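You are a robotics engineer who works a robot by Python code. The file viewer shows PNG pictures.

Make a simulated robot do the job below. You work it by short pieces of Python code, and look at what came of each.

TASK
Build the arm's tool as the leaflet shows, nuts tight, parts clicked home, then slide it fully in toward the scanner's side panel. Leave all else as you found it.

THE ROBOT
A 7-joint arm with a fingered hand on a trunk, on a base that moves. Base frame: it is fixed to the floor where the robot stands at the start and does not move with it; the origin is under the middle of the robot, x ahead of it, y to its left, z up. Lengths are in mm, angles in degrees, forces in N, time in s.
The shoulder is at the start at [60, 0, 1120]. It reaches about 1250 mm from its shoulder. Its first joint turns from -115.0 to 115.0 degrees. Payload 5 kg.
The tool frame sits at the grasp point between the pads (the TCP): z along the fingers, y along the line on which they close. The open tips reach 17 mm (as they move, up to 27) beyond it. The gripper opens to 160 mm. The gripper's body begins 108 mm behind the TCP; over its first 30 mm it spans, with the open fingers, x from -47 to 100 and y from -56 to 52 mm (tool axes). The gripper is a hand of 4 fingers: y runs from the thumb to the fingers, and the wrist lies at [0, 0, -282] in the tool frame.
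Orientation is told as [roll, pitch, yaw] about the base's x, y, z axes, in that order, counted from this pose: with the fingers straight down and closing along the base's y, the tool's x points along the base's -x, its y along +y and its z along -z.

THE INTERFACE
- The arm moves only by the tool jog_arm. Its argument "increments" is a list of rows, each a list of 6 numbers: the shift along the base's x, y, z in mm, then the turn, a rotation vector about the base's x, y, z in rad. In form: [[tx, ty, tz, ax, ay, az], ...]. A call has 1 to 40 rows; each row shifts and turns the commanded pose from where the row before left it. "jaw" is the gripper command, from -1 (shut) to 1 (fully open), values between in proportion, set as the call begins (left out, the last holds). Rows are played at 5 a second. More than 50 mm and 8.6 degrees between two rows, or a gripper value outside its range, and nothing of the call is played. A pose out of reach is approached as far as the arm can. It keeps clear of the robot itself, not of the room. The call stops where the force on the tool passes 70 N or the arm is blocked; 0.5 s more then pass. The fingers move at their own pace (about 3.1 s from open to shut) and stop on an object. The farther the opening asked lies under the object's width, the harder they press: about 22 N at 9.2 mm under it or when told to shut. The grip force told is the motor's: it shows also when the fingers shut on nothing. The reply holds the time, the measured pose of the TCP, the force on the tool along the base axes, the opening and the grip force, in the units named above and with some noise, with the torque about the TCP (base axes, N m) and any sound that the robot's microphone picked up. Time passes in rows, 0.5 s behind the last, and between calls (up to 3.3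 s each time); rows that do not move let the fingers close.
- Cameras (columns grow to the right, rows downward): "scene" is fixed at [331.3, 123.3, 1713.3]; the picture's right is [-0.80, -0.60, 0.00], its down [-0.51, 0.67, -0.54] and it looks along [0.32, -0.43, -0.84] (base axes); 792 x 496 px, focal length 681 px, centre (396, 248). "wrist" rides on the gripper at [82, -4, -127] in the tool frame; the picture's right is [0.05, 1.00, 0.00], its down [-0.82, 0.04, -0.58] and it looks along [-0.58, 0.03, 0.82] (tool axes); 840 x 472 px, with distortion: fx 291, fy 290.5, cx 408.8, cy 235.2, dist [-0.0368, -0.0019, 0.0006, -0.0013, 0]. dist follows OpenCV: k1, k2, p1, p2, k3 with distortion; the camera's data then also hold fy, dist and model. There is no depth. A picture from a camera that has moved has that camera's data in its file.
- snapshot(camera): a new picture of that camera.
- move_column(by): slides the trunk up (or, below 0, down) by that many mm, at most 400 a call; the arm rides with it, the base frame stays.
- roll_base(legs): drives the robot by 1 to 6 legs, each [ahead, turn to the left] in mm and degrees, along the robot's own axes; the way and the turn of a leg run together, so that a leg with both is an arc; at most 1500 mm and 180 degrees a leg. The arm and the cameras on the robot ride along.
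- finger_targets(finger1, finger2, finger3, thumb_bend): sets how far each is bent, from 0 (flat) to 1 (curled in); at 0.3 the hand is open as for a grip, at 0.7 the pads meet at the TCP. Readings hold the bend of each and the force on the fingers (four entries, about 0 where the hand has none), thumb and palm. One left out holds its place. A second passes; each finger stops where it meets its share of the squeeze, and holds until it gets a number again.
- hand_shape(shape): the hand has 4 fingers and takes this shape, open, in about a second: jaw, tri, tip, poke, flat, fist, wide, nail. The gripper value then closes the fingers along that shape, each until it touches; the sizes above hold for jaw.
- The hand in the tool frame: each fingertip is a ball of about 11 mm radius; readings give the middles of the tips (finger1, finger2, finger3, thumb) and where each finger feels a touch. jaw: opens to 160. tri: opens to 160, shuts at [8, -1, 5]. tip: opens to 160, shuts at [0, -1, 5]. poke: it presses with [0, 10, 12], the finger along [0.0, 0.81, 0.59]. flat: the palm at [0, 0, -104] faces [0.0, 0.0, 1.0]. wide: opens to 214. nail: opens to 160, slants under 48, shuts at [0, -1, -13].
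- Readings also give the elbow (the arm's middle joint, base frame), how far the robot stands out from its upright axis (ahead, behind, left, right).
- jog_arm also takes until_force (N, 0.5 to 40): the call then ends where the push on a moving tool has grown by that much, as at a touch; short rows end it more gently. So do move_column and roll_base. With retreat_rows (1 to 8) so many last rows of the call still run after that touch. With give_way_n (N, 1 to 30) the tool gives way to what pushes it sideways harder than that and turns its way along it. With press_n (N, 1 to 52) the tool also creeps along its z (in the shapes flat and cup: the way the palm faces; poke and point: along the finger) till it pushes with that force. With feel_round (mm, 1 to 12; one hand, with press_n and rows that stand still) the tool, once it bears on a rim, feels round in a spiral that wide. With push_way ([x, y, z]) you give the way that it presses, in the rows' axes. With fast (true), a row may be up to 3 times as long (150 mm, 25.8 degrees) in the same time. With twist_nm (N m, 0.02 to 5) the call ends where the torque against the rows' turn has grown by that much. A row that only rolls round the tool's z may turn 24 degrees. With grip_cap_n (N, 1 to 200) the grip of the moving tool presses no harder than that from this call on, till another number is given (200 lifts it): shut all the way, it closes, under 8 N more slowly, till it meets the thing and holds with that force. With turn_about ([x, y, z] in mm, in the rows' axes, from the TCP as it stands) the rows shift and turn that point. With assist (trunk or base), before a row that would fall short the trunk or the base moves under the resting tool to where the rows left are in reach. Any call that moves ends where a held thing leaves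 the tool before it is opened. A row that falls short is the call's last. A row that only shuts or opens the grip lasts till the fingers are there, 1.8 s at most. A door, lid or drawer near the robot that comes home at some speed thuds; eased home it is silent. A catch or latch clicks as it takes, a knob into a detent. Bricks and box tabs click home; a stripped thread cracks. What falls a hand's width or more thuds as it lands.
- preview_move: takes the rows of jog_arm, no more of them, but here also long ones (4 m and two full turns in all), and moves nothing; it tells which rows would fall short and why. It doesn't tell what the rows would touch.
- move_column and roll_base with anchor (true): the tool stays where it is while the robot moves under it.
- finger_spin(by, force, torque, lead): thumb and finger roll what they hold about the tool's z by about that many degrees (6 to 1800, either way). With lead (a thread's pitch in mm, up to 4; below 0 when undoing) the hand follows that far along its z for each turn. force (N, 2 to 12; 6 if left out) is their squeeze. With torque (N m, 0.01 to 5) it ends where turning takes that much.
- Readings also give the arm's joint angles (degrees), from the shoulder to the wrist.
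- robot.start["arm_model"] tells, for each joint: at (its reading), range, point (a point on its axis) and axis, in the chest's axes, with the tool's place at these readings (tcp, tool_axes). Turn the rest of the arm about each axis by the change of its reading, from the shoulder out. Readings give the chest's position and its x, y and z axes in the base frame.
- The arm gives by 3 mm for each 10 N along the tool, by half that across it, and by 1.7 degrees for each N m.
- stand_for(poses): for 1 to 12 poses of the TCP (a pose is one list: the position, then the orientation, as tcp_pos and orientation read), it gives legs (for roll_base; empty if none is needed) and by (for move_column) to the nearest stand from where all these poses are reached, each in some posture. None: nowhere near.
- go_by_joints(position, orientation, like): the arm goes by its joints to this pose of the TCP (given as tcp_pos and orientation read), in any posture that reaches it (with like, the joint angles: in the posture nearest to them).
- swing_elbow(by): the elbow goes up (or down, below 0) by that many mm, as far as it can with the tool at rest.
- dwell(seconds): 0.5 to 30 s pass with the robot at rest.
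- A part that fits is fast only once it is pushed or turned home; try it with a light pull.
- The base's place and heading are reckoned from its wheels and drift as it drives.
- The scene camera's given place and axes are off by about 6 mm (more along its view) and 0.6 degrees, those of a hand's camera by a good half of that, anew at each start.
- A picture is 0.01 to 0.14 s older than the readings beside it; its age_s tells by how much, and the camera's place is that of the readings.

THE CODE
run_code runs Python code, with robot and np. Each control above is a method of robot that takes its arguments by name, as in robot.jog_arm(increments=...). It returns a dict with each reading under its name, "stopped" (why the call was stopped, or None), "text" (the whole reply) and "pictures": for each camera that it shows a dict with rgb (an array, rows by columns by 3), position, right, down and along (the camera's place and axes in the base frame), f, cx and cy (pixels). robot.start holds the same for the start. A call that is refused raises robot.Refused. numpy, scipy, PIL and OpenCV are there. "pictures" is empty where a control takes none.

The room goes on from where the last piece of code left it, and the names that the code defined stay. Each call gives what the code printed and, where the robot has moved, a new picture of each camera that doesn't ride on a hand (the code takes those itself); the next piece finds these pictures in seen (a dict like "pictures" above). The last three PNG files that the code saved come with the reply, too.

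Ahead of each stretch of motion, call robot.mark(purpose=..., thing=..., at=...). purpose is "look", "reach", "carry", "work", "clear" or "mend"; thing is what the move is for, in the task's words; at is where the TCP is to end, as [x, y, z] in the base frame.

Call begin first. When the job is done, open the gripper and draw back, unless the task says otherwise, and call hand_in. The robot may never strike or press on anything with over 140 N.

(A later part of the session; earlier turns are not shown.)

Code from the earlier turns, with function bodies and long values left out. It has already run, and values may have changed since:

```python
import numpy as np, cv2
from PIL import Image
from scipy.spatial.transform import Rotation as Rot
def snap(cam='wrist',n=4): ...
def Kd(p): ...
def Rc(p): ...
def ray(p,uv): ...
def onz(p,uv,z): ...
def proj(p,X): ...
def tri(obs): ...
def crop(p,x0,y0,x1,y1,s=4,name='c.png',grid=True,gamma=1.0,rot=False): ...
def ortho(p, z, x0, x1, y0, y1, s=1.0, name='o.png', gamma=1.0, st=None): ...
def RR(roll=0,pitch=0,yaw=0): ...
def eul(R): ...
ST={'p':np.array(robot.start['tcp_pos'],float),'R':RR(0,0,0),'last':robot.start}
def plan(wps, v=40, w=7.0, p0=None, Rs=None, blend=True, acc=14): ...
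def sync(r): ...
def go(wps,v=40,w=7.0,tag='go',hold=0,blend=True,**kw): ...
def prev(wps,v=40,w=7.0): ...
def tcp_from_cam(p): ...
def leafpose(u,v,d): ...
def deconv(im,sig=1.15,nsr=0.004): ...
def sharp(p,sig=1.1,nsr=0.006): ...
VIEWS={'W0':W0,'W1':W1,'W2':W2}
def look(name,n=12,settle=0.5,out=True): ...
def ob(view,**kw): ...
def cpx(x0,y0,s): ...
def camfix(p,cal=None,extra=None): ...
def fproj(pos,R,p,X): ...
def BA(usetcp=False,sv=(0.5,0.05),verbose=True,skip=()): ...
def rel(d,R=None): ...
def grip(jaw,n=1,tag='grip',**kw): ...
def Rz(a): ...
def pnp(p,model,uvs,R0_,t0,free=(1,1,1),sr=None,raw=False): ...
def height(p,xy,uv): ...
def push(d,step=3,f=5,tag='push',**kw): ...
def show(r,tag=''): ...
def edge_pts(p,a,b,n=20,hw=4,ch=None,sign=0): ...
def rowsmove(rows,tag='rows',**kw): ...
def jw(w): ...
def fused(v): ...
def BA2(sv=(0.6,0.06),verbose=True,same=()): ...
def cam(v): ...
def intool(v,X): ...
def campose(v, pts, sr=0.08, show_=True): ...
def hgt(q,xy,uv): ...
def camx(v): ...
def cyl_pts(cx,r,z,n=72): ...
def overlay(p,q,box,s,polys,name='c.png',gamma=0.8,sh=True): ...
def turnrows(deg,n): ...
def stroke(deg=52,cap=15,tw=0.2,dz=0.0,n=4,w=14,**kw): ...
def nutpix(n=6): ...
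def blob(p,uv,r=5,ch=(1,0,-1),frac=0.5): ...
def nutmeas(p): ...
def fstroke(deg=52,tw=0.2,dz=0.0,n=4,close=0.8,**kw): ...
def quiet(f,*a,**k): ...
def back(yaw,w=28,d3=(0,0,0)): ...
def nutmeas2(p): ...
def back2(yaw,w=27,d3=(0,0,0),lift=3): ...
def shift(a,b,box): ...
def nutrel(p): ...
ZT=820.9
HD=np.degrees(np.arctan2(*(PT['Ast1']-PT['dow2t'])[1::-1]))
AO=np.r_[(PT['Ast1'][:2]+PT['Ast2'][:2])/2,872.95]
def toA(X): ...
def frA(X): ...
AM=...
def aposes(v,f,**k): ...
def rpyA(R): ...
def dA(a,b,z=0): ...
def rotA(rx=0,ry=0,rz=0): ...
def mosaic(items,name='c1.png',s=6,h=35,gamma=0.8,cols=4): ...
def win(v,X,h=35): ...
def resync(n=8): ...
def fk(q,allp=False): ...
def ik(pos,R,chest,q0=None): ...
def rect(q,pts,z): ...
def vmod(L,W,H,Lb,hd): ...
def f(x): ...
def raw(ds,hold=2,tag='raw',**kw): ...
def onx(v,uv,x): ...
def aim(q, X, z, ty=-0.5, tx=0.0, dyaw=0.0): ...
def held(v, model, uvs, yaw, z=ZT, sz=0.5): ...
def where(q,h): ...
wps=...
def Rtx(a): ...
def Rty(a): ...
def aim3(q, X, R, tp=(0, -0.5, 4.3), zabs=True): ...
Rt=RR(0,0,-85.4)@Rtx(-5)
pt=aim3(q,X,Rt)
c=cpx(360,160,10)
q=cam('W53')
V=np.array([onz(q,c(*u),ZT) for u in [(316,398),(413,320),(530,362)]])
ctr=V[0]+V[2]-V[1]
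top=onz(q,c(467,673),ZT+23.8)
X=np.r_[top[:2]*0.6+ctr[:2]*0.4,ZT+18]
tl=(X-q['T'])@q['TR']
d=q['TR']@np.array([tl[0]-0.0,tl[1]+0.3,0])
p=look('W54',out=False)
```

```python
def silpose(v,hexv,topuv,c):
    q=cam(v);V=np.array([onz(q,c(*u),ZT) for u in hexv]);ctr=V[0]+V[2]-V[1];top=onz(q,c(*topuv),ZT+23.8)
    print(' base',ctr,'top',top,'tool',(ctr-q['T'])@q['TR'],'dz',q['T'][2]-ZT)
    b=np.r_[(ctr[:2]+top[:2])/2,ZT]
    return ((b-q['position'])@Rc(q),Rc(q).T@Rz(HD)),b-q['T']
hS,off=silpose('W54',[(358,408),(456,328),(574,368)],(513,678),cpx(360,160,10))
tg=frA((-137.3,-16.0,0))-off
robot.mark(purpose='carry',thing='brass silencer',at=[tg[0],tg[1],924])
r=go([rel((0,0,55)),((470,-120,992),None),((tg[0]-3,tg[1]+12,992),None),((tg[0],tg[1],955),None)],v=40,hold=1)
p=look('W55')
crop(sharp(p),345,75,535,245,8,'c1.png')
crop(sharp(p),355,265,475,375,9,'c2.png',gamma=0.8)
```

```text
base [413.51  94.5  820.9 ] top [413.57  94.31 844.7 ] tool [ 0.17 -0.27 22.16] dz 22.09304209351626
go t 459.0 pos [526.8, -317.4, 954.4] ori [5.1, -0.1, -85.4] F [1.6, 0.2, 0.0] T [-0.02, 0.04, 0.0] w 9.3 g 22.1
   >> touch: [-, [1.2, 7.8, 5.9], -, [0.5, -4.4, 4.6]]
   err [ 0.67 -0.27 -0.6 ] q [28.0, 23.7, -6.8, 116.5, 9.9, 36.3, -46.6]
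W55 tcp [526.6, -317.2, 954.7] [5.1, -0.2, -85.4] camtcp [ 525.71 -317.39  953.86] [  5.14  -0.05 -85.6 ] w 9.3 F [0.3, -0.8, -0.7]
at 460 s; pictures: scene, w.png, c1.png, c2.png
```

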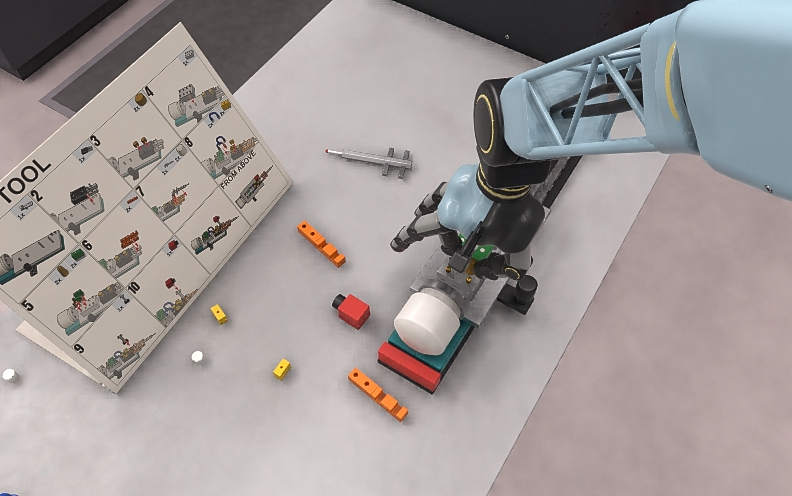

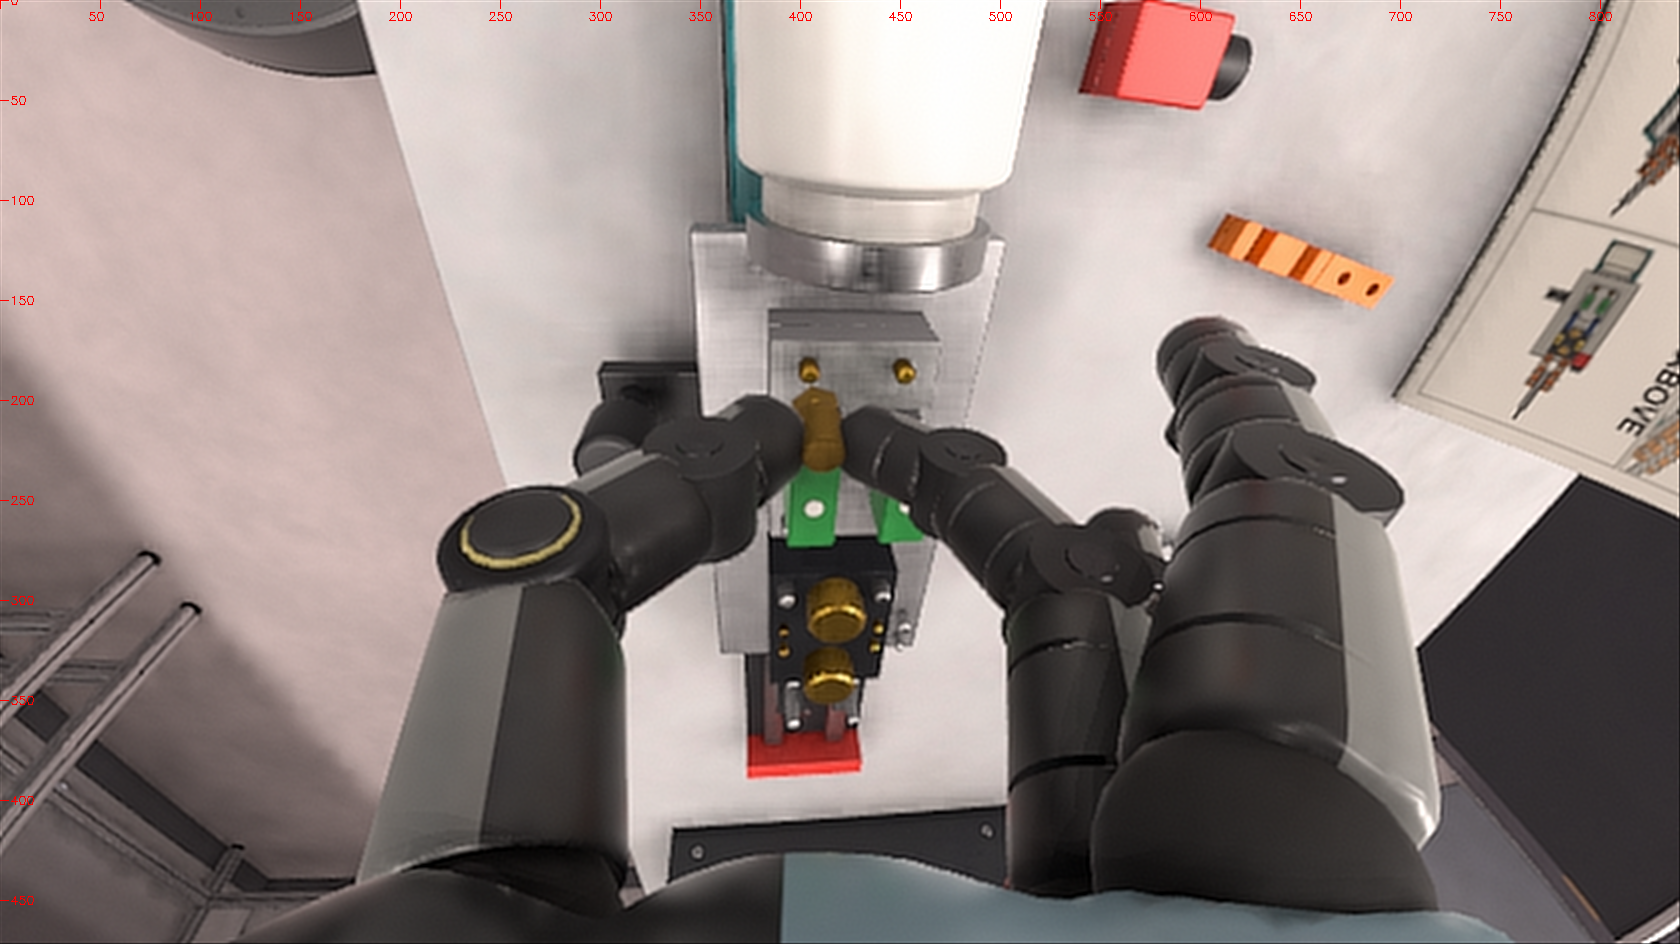

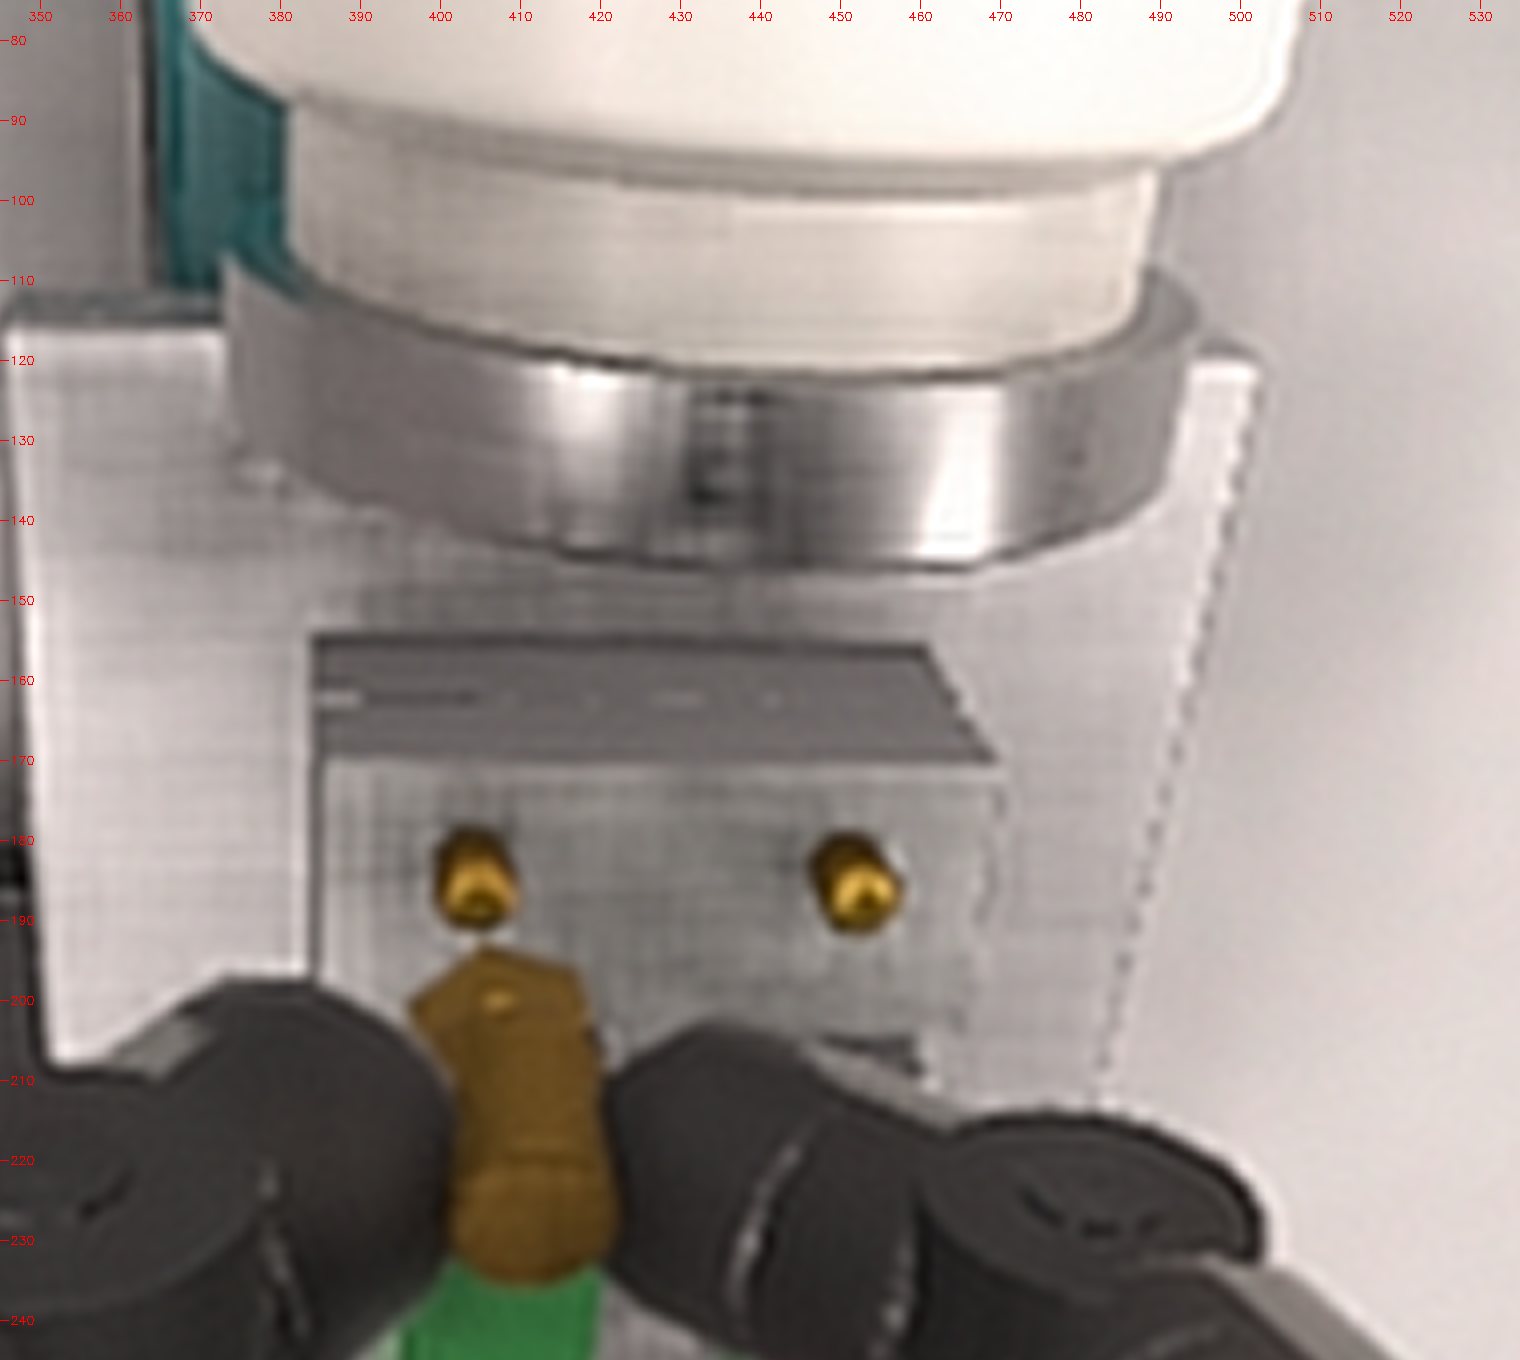

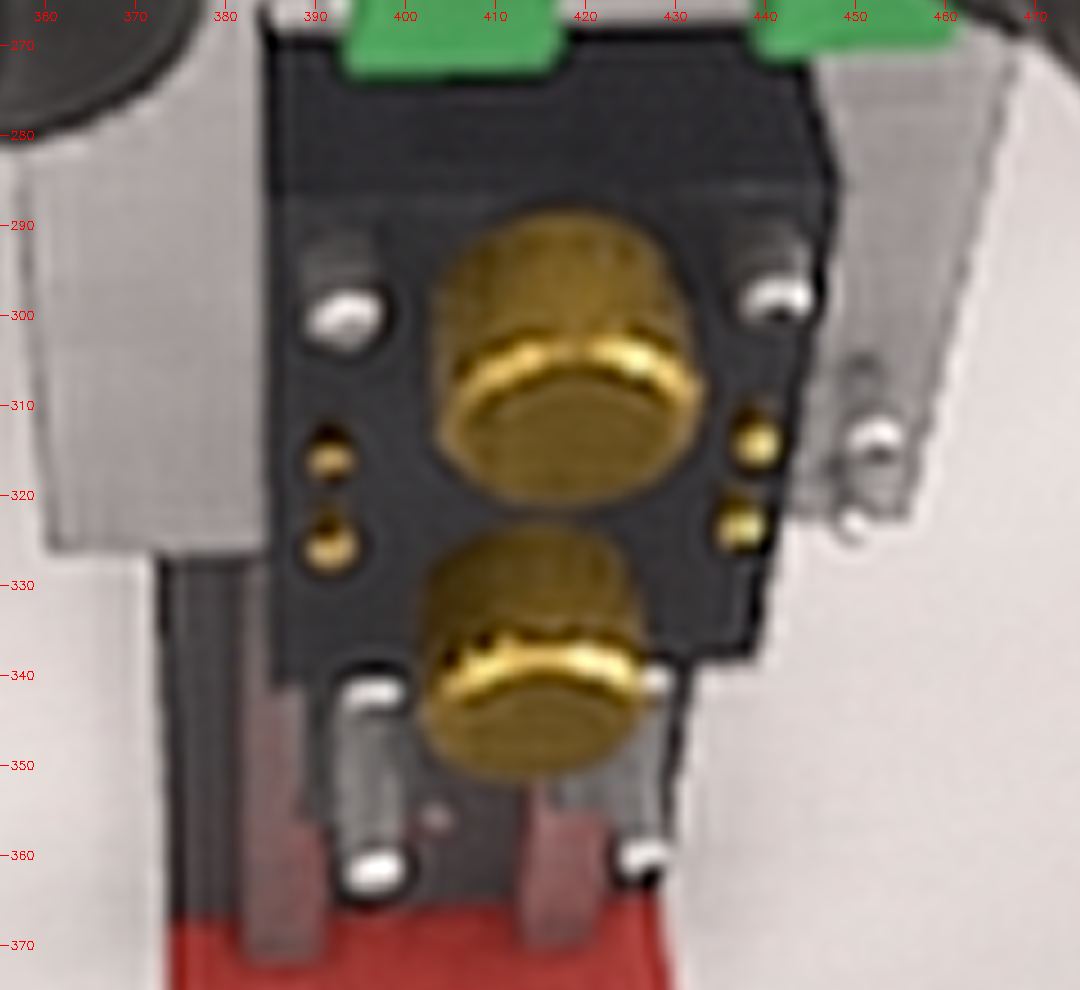

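```python
c1=cpx(345,75,8);c2=cpx(355,265,9)
F={'m_sL':c1(478,897),'m_sR':c1(862,900),'m_cRL':c1(314,758),'m_cRR':c1(1002,766),'cRL':c1(3,329),'cRR':c1(1261,365),
 'hL':c2(345,322),'hR':c2(777,302),'s1L':c2(331,461),'s2L':c2(331,549),'s1R':c2(757,445),'s2R':c2(741,528),'jL1':c2(371,872),'jR1':c2(645,860),'pA':c2(874,440),'cFL':c2(48,552),'cFR':c2(912,518)}
q=aposes('W55',F);where(q,hS)
for k in ['m_sL','m_sR']: print(k,toA(onz(q,F[k],AO[2]+AM[k][2])))
POSE={'W55':(q,{k:(frA(AM[k]),np.array(u)) for k,u in F.items()})}
def gray(v):
    p=VIEWS[v]
    if 'gs' not in p: p['gs']=cv2.GaussianBlur(sharp(p)['rgb'].astype(np.float32),(0,0),0.6)
    return p['gs']
def onzs(q,U,z): return np.array([onz(q,u,z) for u in U])
def autopose(v,ref,h=8,sr=5,minc=0.8,show_=True,q0=None):
    qr,fe=POSE[ref];q=q0 or cam(v);A=gray(ref);B=gray(v);pts=[];names=[];new={}
    for k,(X,ur) in fe.items():
        Xr=onz(qr,ur,X[2]);u0=proj(q,Xr)[0]
        if not(h+sr<u0[0]<840-h-sr and h+sr<u0[1]<472-h-sr): continue
        U=u0+np.array([[0,0],[4,0],[0,4]]);Ur=proj(qr,onzs(q,U,X[2]));J=np.stack([Ur[1]-Ur[0],Ur[2]-Ur[0]],1)/4
        S=4;n=2*h*S+1;M=np.c_[J/S,Ur[0]-J@np.array([h,h])]
        T=cv2.warpAffine(A,M,(n,n),flags=cv2.INTER_CUBIC|cv2.WARP_INVERSE_MAP)
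        m=2*(h+sr)*S+1;I=cv2.warpAffine(B,np.c_[np.eye(2)/S,u0-(h+sr)],(m,m),flags=cv2.INTER_CUBIC|cv2.WARP_INVERSE_MAP)
        cc=cv2.matchTemplate(I,T,cv2.TM_CCOEFF_NORMED);_,mx,_,lc=cv2.minMaxLoc(cc)
        if mx<minc or min(lc)==0 or max(lc)==cc.shape[0]-1: continue
        u=u0+np.array(lc)/S-sr;pts.append((Xr,u));names.append(k);new[k]=(X,u)
    if show_: print(' matched',names)
    o=campose(v,pts,show_=show_);POSE[v]=(o,new);return o
```

```text
campose W55 [ 0.25 -0.57 -1.14  0.1  -0.03 -0.07] T [ 526.43 -317.66  953.42] res [0.2 0.2 0.6 0.8 1.3 0.5 0.7 0.3 0.3 0.6 0.3 0.1 0.4 0.7 0.3 1.  1. ]
 part in A [-136.81  -15.74   58.37] [ 0.02  0.15 -0.08]
m_sL [-137.26  -15.8    36.2 ]
m_sR [-137.27   16.01   36.2 ]
at 460 s; pictures: none, as the robot has not moved
```

```python
robot.mark(purpose='work',thing='brass silencer',at=[526.4,-317.2,924])
r=go([(ST['p']+dA(-0.45,-0.05,-19.5),None)],v=8,hold=1)
p=look('W56',settle=0,out=False)
q=autopose('W56','W55');a,_=where(q,hS)
crop(sharp(p),345,130,505,270,8,'c1.png')
```

```text
go t 460.8 pos [524.4, -316.1, 936.2] ori [5.1, -0.2, -85.4] F [-1.1, 0.4, 0.1] T [0.0, -0.01, 0.0] w 9.3 g 22.3
   >> touch: [-, [1.7, 6.9, 4.3], -, [1.4, -4.9, 5.0]]
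   err [-1.64  0.59  0.7 ] q [28.4, 25.1, -6.4, 117.1, 10.3, 34.3, -47.1]
W56 tcp [524.4, -316.1, 936.2] [5.1, -0.2, -85.4] camtcp [ 526.56 -317.16  937.49] [  5.19  -0.13 -85.58] w 9.3 F [-1.1, 0.4, 0.1]
 matched ['m_sR', 'm_cRL', 'm_cRR', 'cRL', 'cRR', 'hL', 'hR', 's1L', 's2L', 's1R', 's2R', 'jL1', 'jR1', 'pA', 'cFL', 'cFR']
 campose W56 [ 0.86 -1.02 -0.85  0.07  0.01  0.02] T [ 526.24 -317.45  935.56] res [0.3 1.6 0.2 0.4 0.1 0.4 0.2 0.3 0.1 0.3 0.3 0.  0.4 0.2 0.1 0.5]
 part in A [-137.    -15.92   40.52] [-0.    0.06  0.01]
at 461 s; pictures: scene, c1.png
```

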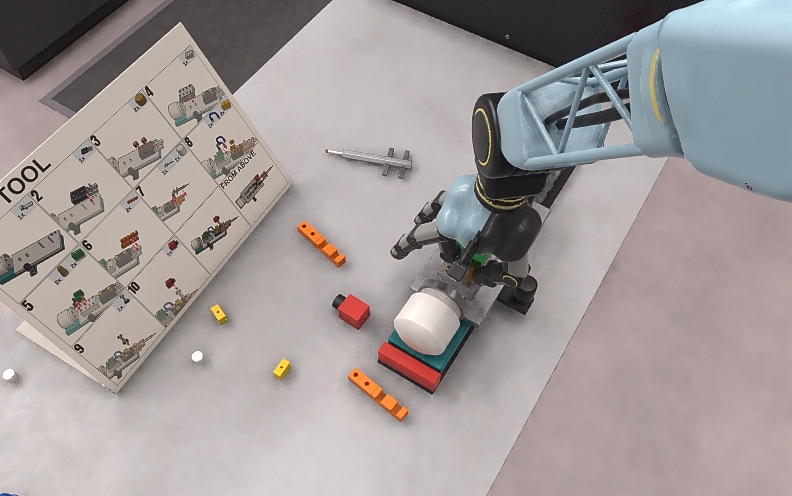

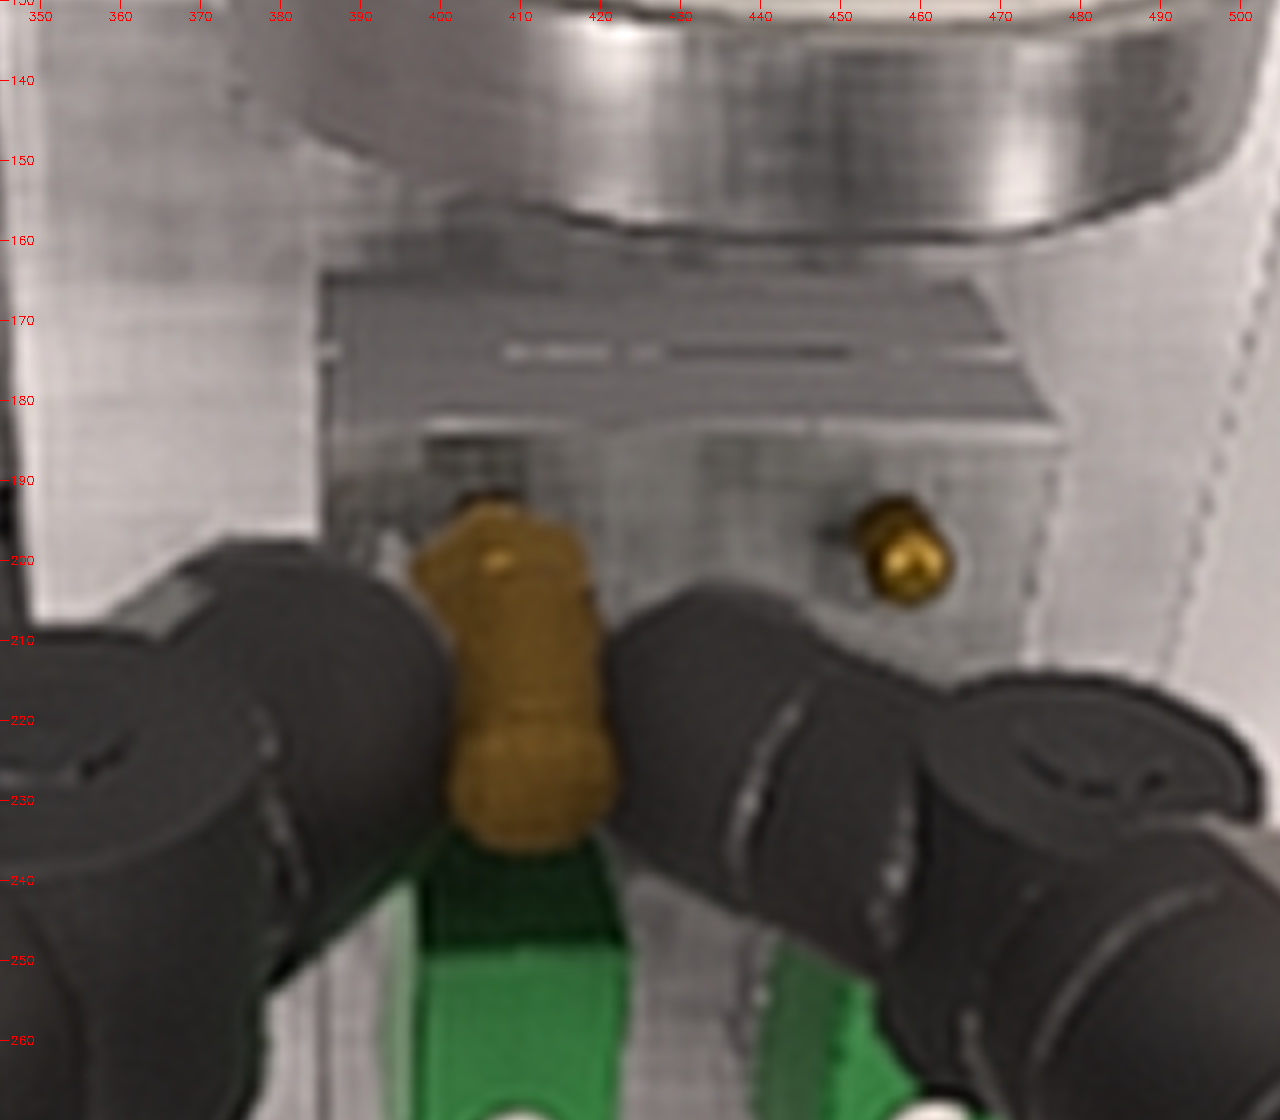

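```python
r=raw([dA(-0.25,0.1,-2)]+[(0,0,-1.75)]*4,hold=2)
p=look('W57',settle=0,out=False)
q=autopose('W57','W55');a,_=where(q,hS)
crop(sharp(p),345,130,505,270,8,'c1.png')
```

```text
raw t 462.3 pos [525.3, -315.3, 931.4] ori [5.2, -0.2, -85.5] F [-0.1, 0.5, 8.3] T [0.02, 0.01, 0.0] w 9.4 g 21.6
   >> mean force: [-1.06, 0.6, 7.06] | touch: [-, [0.6, 7.4, 5.0], -, [0.2, -4.9, 4.4]]
W57 tcp [525.3, -315.3, 931.4] [5.2, -0.2, -85.5] camtcp [ 525.77 -316.87  930.57] [  5.28  -0.1  -85.57] w 9.4 F [-0.1, 0.5, 8.3]
 matched ['m_sR', 'm_cRR', 'cRL', 'cRR', 'hL', 'hR', 's1L', 's2L', 's1R', 's2R', 'jL1', 'jR1', 'pA', 'cFL', 'cFR']
 campose W57 [ 0.64 -0.82 -1.22  0.01  0.08  0.07] T [ 526.09 -316.78  930.14] res [0.5 0.2 0.1 0.5 0.5 0.2 0.3 0.1 0.2 0.2 0.2 0.3 0.2 0.3 0.8]
 part in A [-137.66  -16.     35.1 ] [0.02 0.03 0.03]
at 462 s; pictures: scene, c1.png
```

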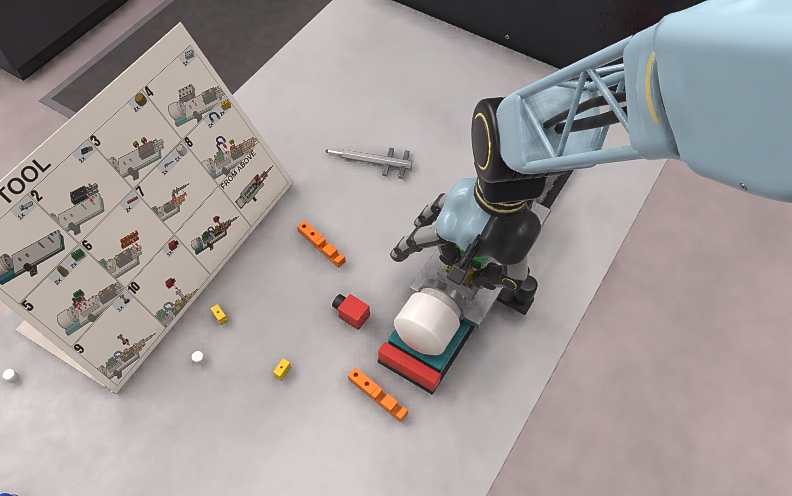

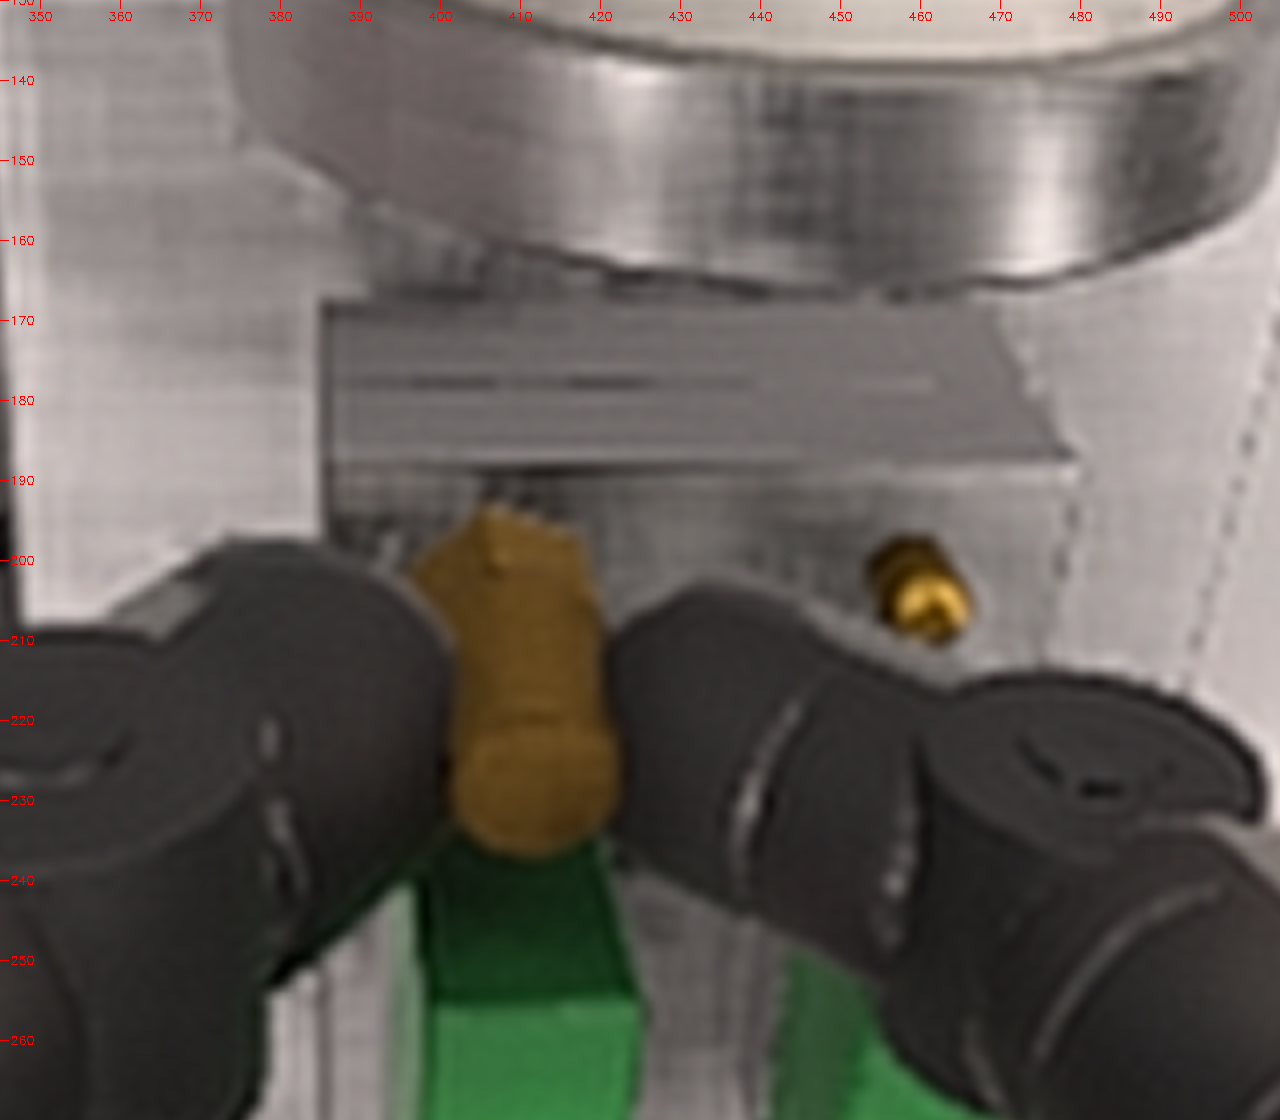

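```python
r=raw([dA(0.3,0,-1.5)]+[(0,0,-1.5)]*5,hold=3)
print(r['finger forces'])
p=look('W58',settle=0,out=False)
q=autopose('W58','W55');a,_=where(q,hS)
crop(sharp(p),345,130,505,270,8,'c1.png')
```

```text
raw t 464.2 pos [524.5, -315.3, 930.3] ori [5.5, -0.3, -85.5] F [-3.6, 3.7, 26.5] T [0.02, -0.01, -0.04] w 10.9 g 22.2
   >> mean force: [-3.39, 3.86, 26.87] | touch: [-, [1.2, 7.4, 4.9], -, [1.1, -5.0, 5.0]]
[0.0, 26.2, 0.0, 0.1, 29.8, 0.0]
W58 tcp [524.5, -315.3, 930.3] [5.5, -0.3, -85.5] camtcp [ 525.3  -315.61  928.91] [  5.31  -0.26 -85.56] w 10.9 F [-3.6, 3.7, 26.5]
 matched ['m_cRR', 'cRL', 'cRR', 'hL', 'hR', 's1L', 's2L', 's1R', 's2R', 'jL1', 'jR1', 'pA', 'cFL', 'cFR']
 campose W58 [ 0.94 -0.87 -1.94  0.01  0.05  0.08] T [ 525.81 -316.26  928.24] res [0.1 0.3 0.7 0.4 0.3 0.1 0.2 0.1 0.3 0.2 0.3 0.2 0.3 1. ]
 part in A [-138.15  -16.17   33.2 ] [ 0.19 -0.11  0.06]
at 464 s; pictures: scene, c1.png
```

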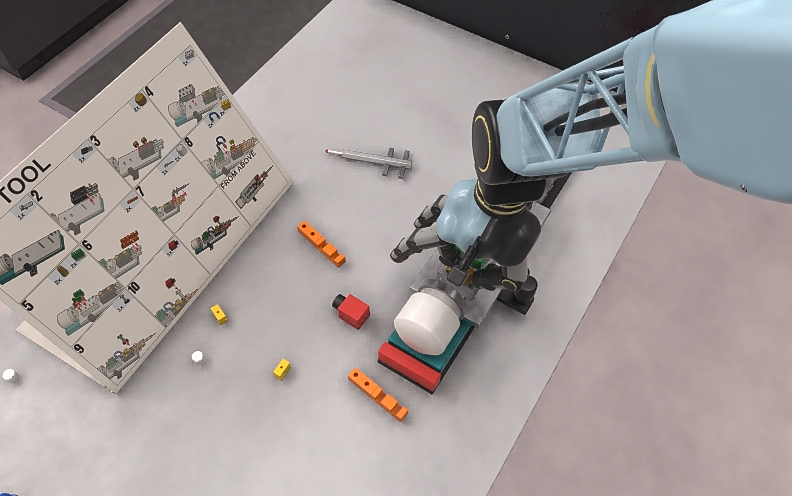

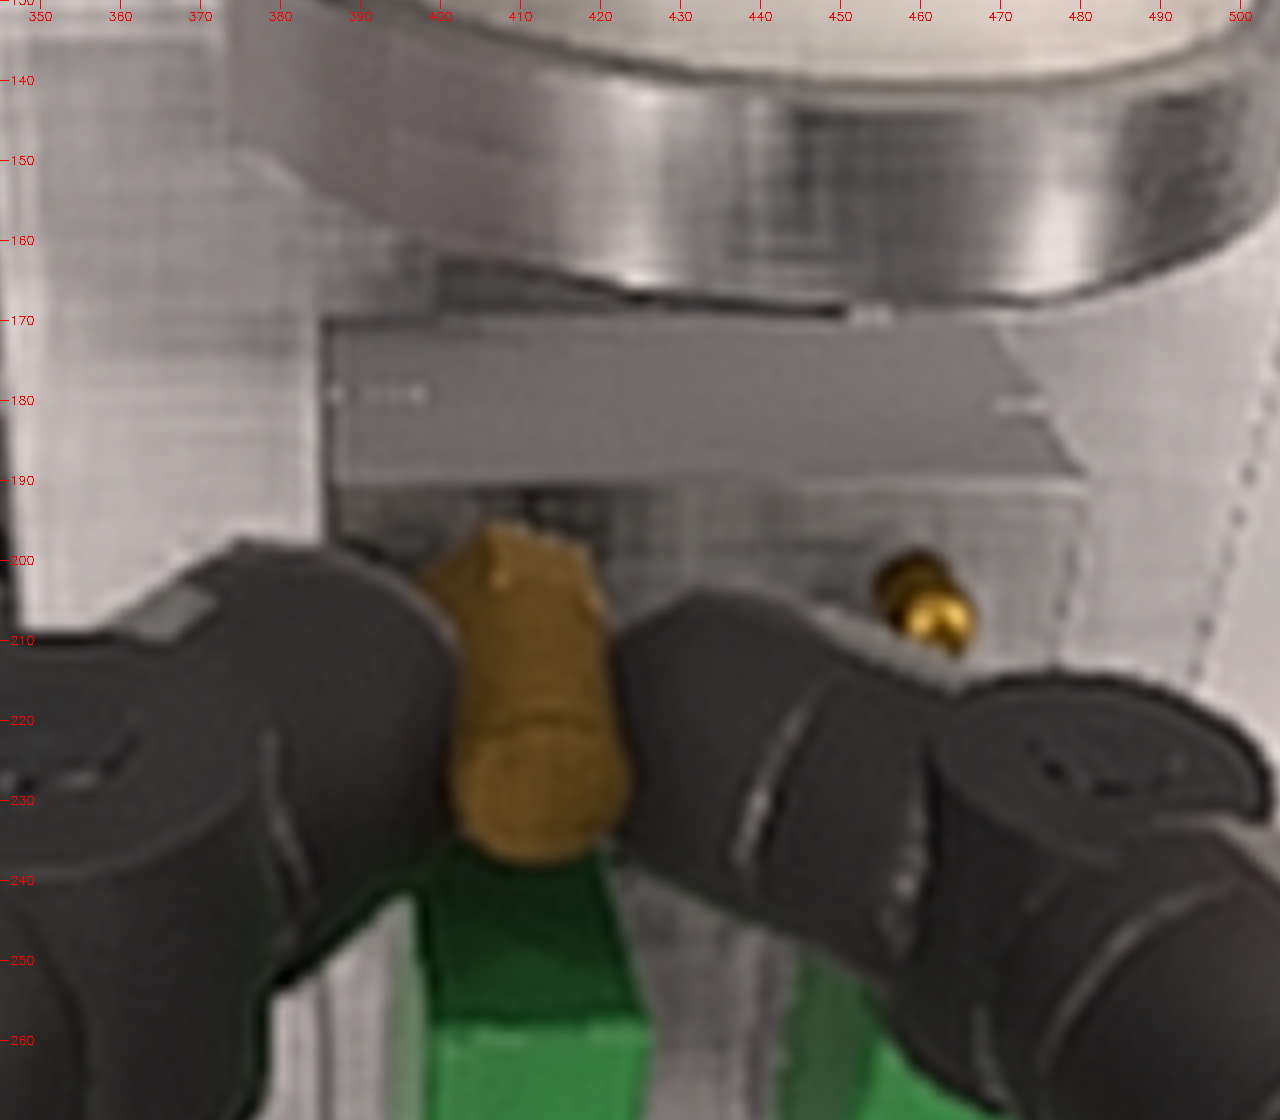

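```python
robot.mark(purpose='mend',thing='brass silencer',at=[526.8,-317.6,932])
r=raw([(0,0,3.0)]*3+[dA(0.4,0.4,3.5)],hold=3)
p=look('W59',settle=0,out=False)
q=autopose('W59','W55');a,_=where(q,hS)
im=np.concatenate([crop(sharp(VIEWS[v]),385,178,435,245,11,None,gamma=0.7) for v in ['W55','W57','W59']],1);Image.fromarray(im).save('c1.png')
```

```text
raw t 465.8 pos [524.3, -316.4, 931.7] ori [5.2, -0.3, -85.5] F [-0.1, 0.1, 1.4] T [0.01, -0.02, -0.02] w 9.4 g 10.3
   >> mean force: [-0.34, 0.43, 0.85] | touch: [-, [0.9, 7.1, 5.9], -, [1.0, -4.8, 4.7]]
W59 tcp [524.3, -316.4, 931.7] [5.2, -0.3, -85.5] camtcp [ 525.65 -315.94  930.33] [  5.21  -0.08 -85.54] w 9.4 F [-0.1, 0.1, 1.4]
 matched ['m_sR', 'm_cRR', 'cRL', 'cRR', 'hL', 'hR', 's1L', 's2L', 's1R', 's2R', 'jL1', 'jR1', 'pA', 'cFL', 'cFR']
 campose W59 [ 1.28 -1.15 -0.69  0.05  0.03  0.03] T [ 526.17 -317.23  930.85] res [0.4 0.7 0.1 0.5 0.4 0.2 0.4 0.1 0.2 0.2 0.1 0.3 0.2 0.2 0.5]
 part in A [-137.21  -15.96   35.8 ] [0.03 0.03 0.01]
at 466 s; pictures: scene, c1.png
```

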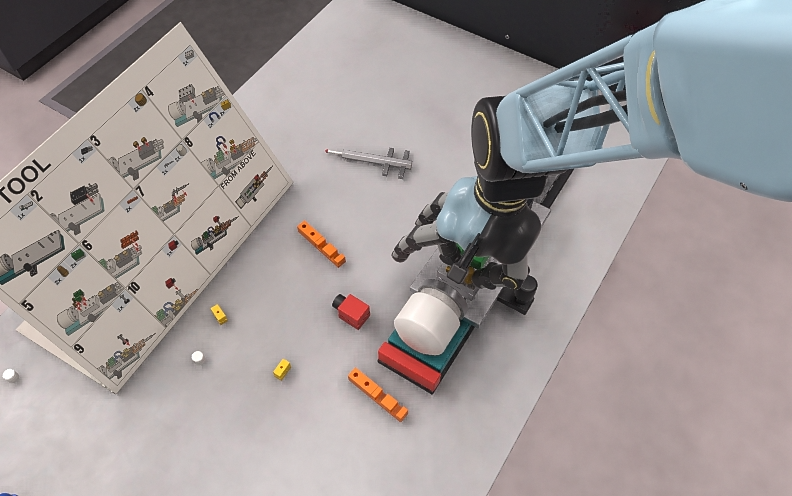

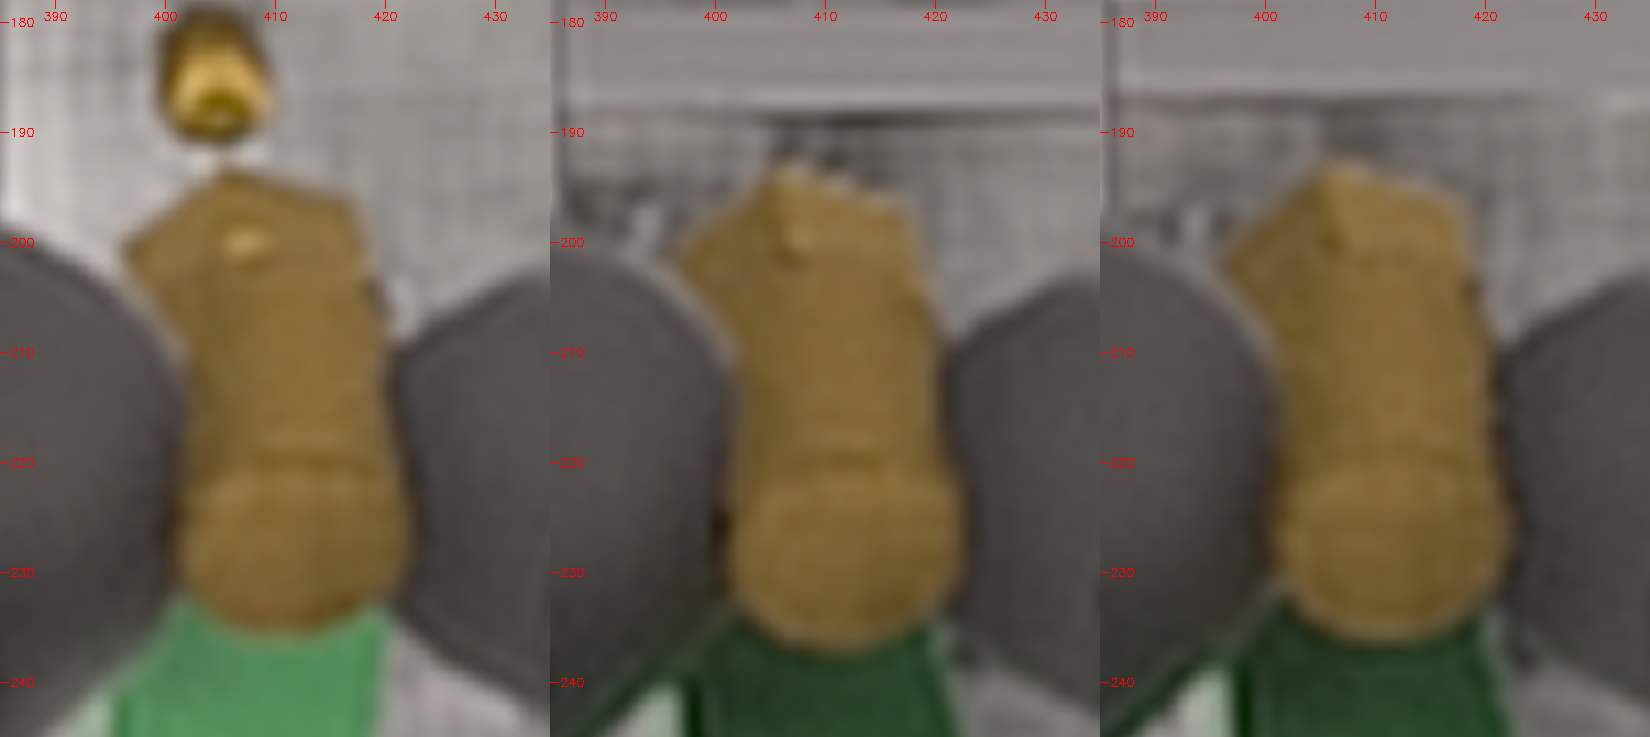

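```python
X=frA((-137.3,15.85,33))
mm=mosaic([(v,X) for v in ['W32','W35','W42','W43','W47','W55','W56','W57']],'c1.png',h=13,s=16,gamma=0.7)
X=frA((-114,15.85,33))
mm2=mosaic([(v,X) for v in ['W32','W35','W42','W43','W41','W44','W33','W34']],'c2.png',h=13,s=16,gamma=0.7)
crop(sharp(VIEWS['W2']),660,180,790,300,11,'c3.png',rot=True,grid=False)
```

```text
0 W32 (np.int64(427), np.int64(172), np.int64(453), np.int64(198))
1 W35 (np.int64(425), np.int64(178), np.int64(451), np.int64(204))
2 W42 (np.int64(457), np.int64(135), np.int64(483), np.int64(161))
3 W43 (np.int64(455), np.int64(135), np.int64(481), np.int64(161))
4 W47 (np.int64(341), np.int64(169), np.int64(367), np.int64(195))
5 W55 (np.int64(438), np.int64(172), np.int64(464), np.int64(198))
6 W56 (np.int64(445), np.int64(186), np.int64(471), np.int64(212))
7 W57 (np.int64(447), np.int64(191), np.int64(473), np.int64(217))
0 W32 (np.int64(422), np.int64(214), np.int64(448), np.int64(240))
1 W35 (np.int64(420), np.int64(220), np.int64(446), np.int64(246))
2 W42 (np.int64(451), np.int64(173), np.int64(477), np.int64(199))
3 W43 (np.int64(449), np.int64(174), np.int64(475), np.int64(200))
4 W41 (np.int64(444), np.int64(159), np.int64(470), np.int64(185))
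5 W44 (np.int64(441), np.int64(147), np.int64(467), np.int64(173))
6 W33 (np.int64(421), np.int64(214), np.int64(447), np.int64(240))
7 W34 (np.int64(421), np.int64(211), np.int64(447), np.int64(237))
at 466 s; pictures: c1.png, c2.png, c3.png
```

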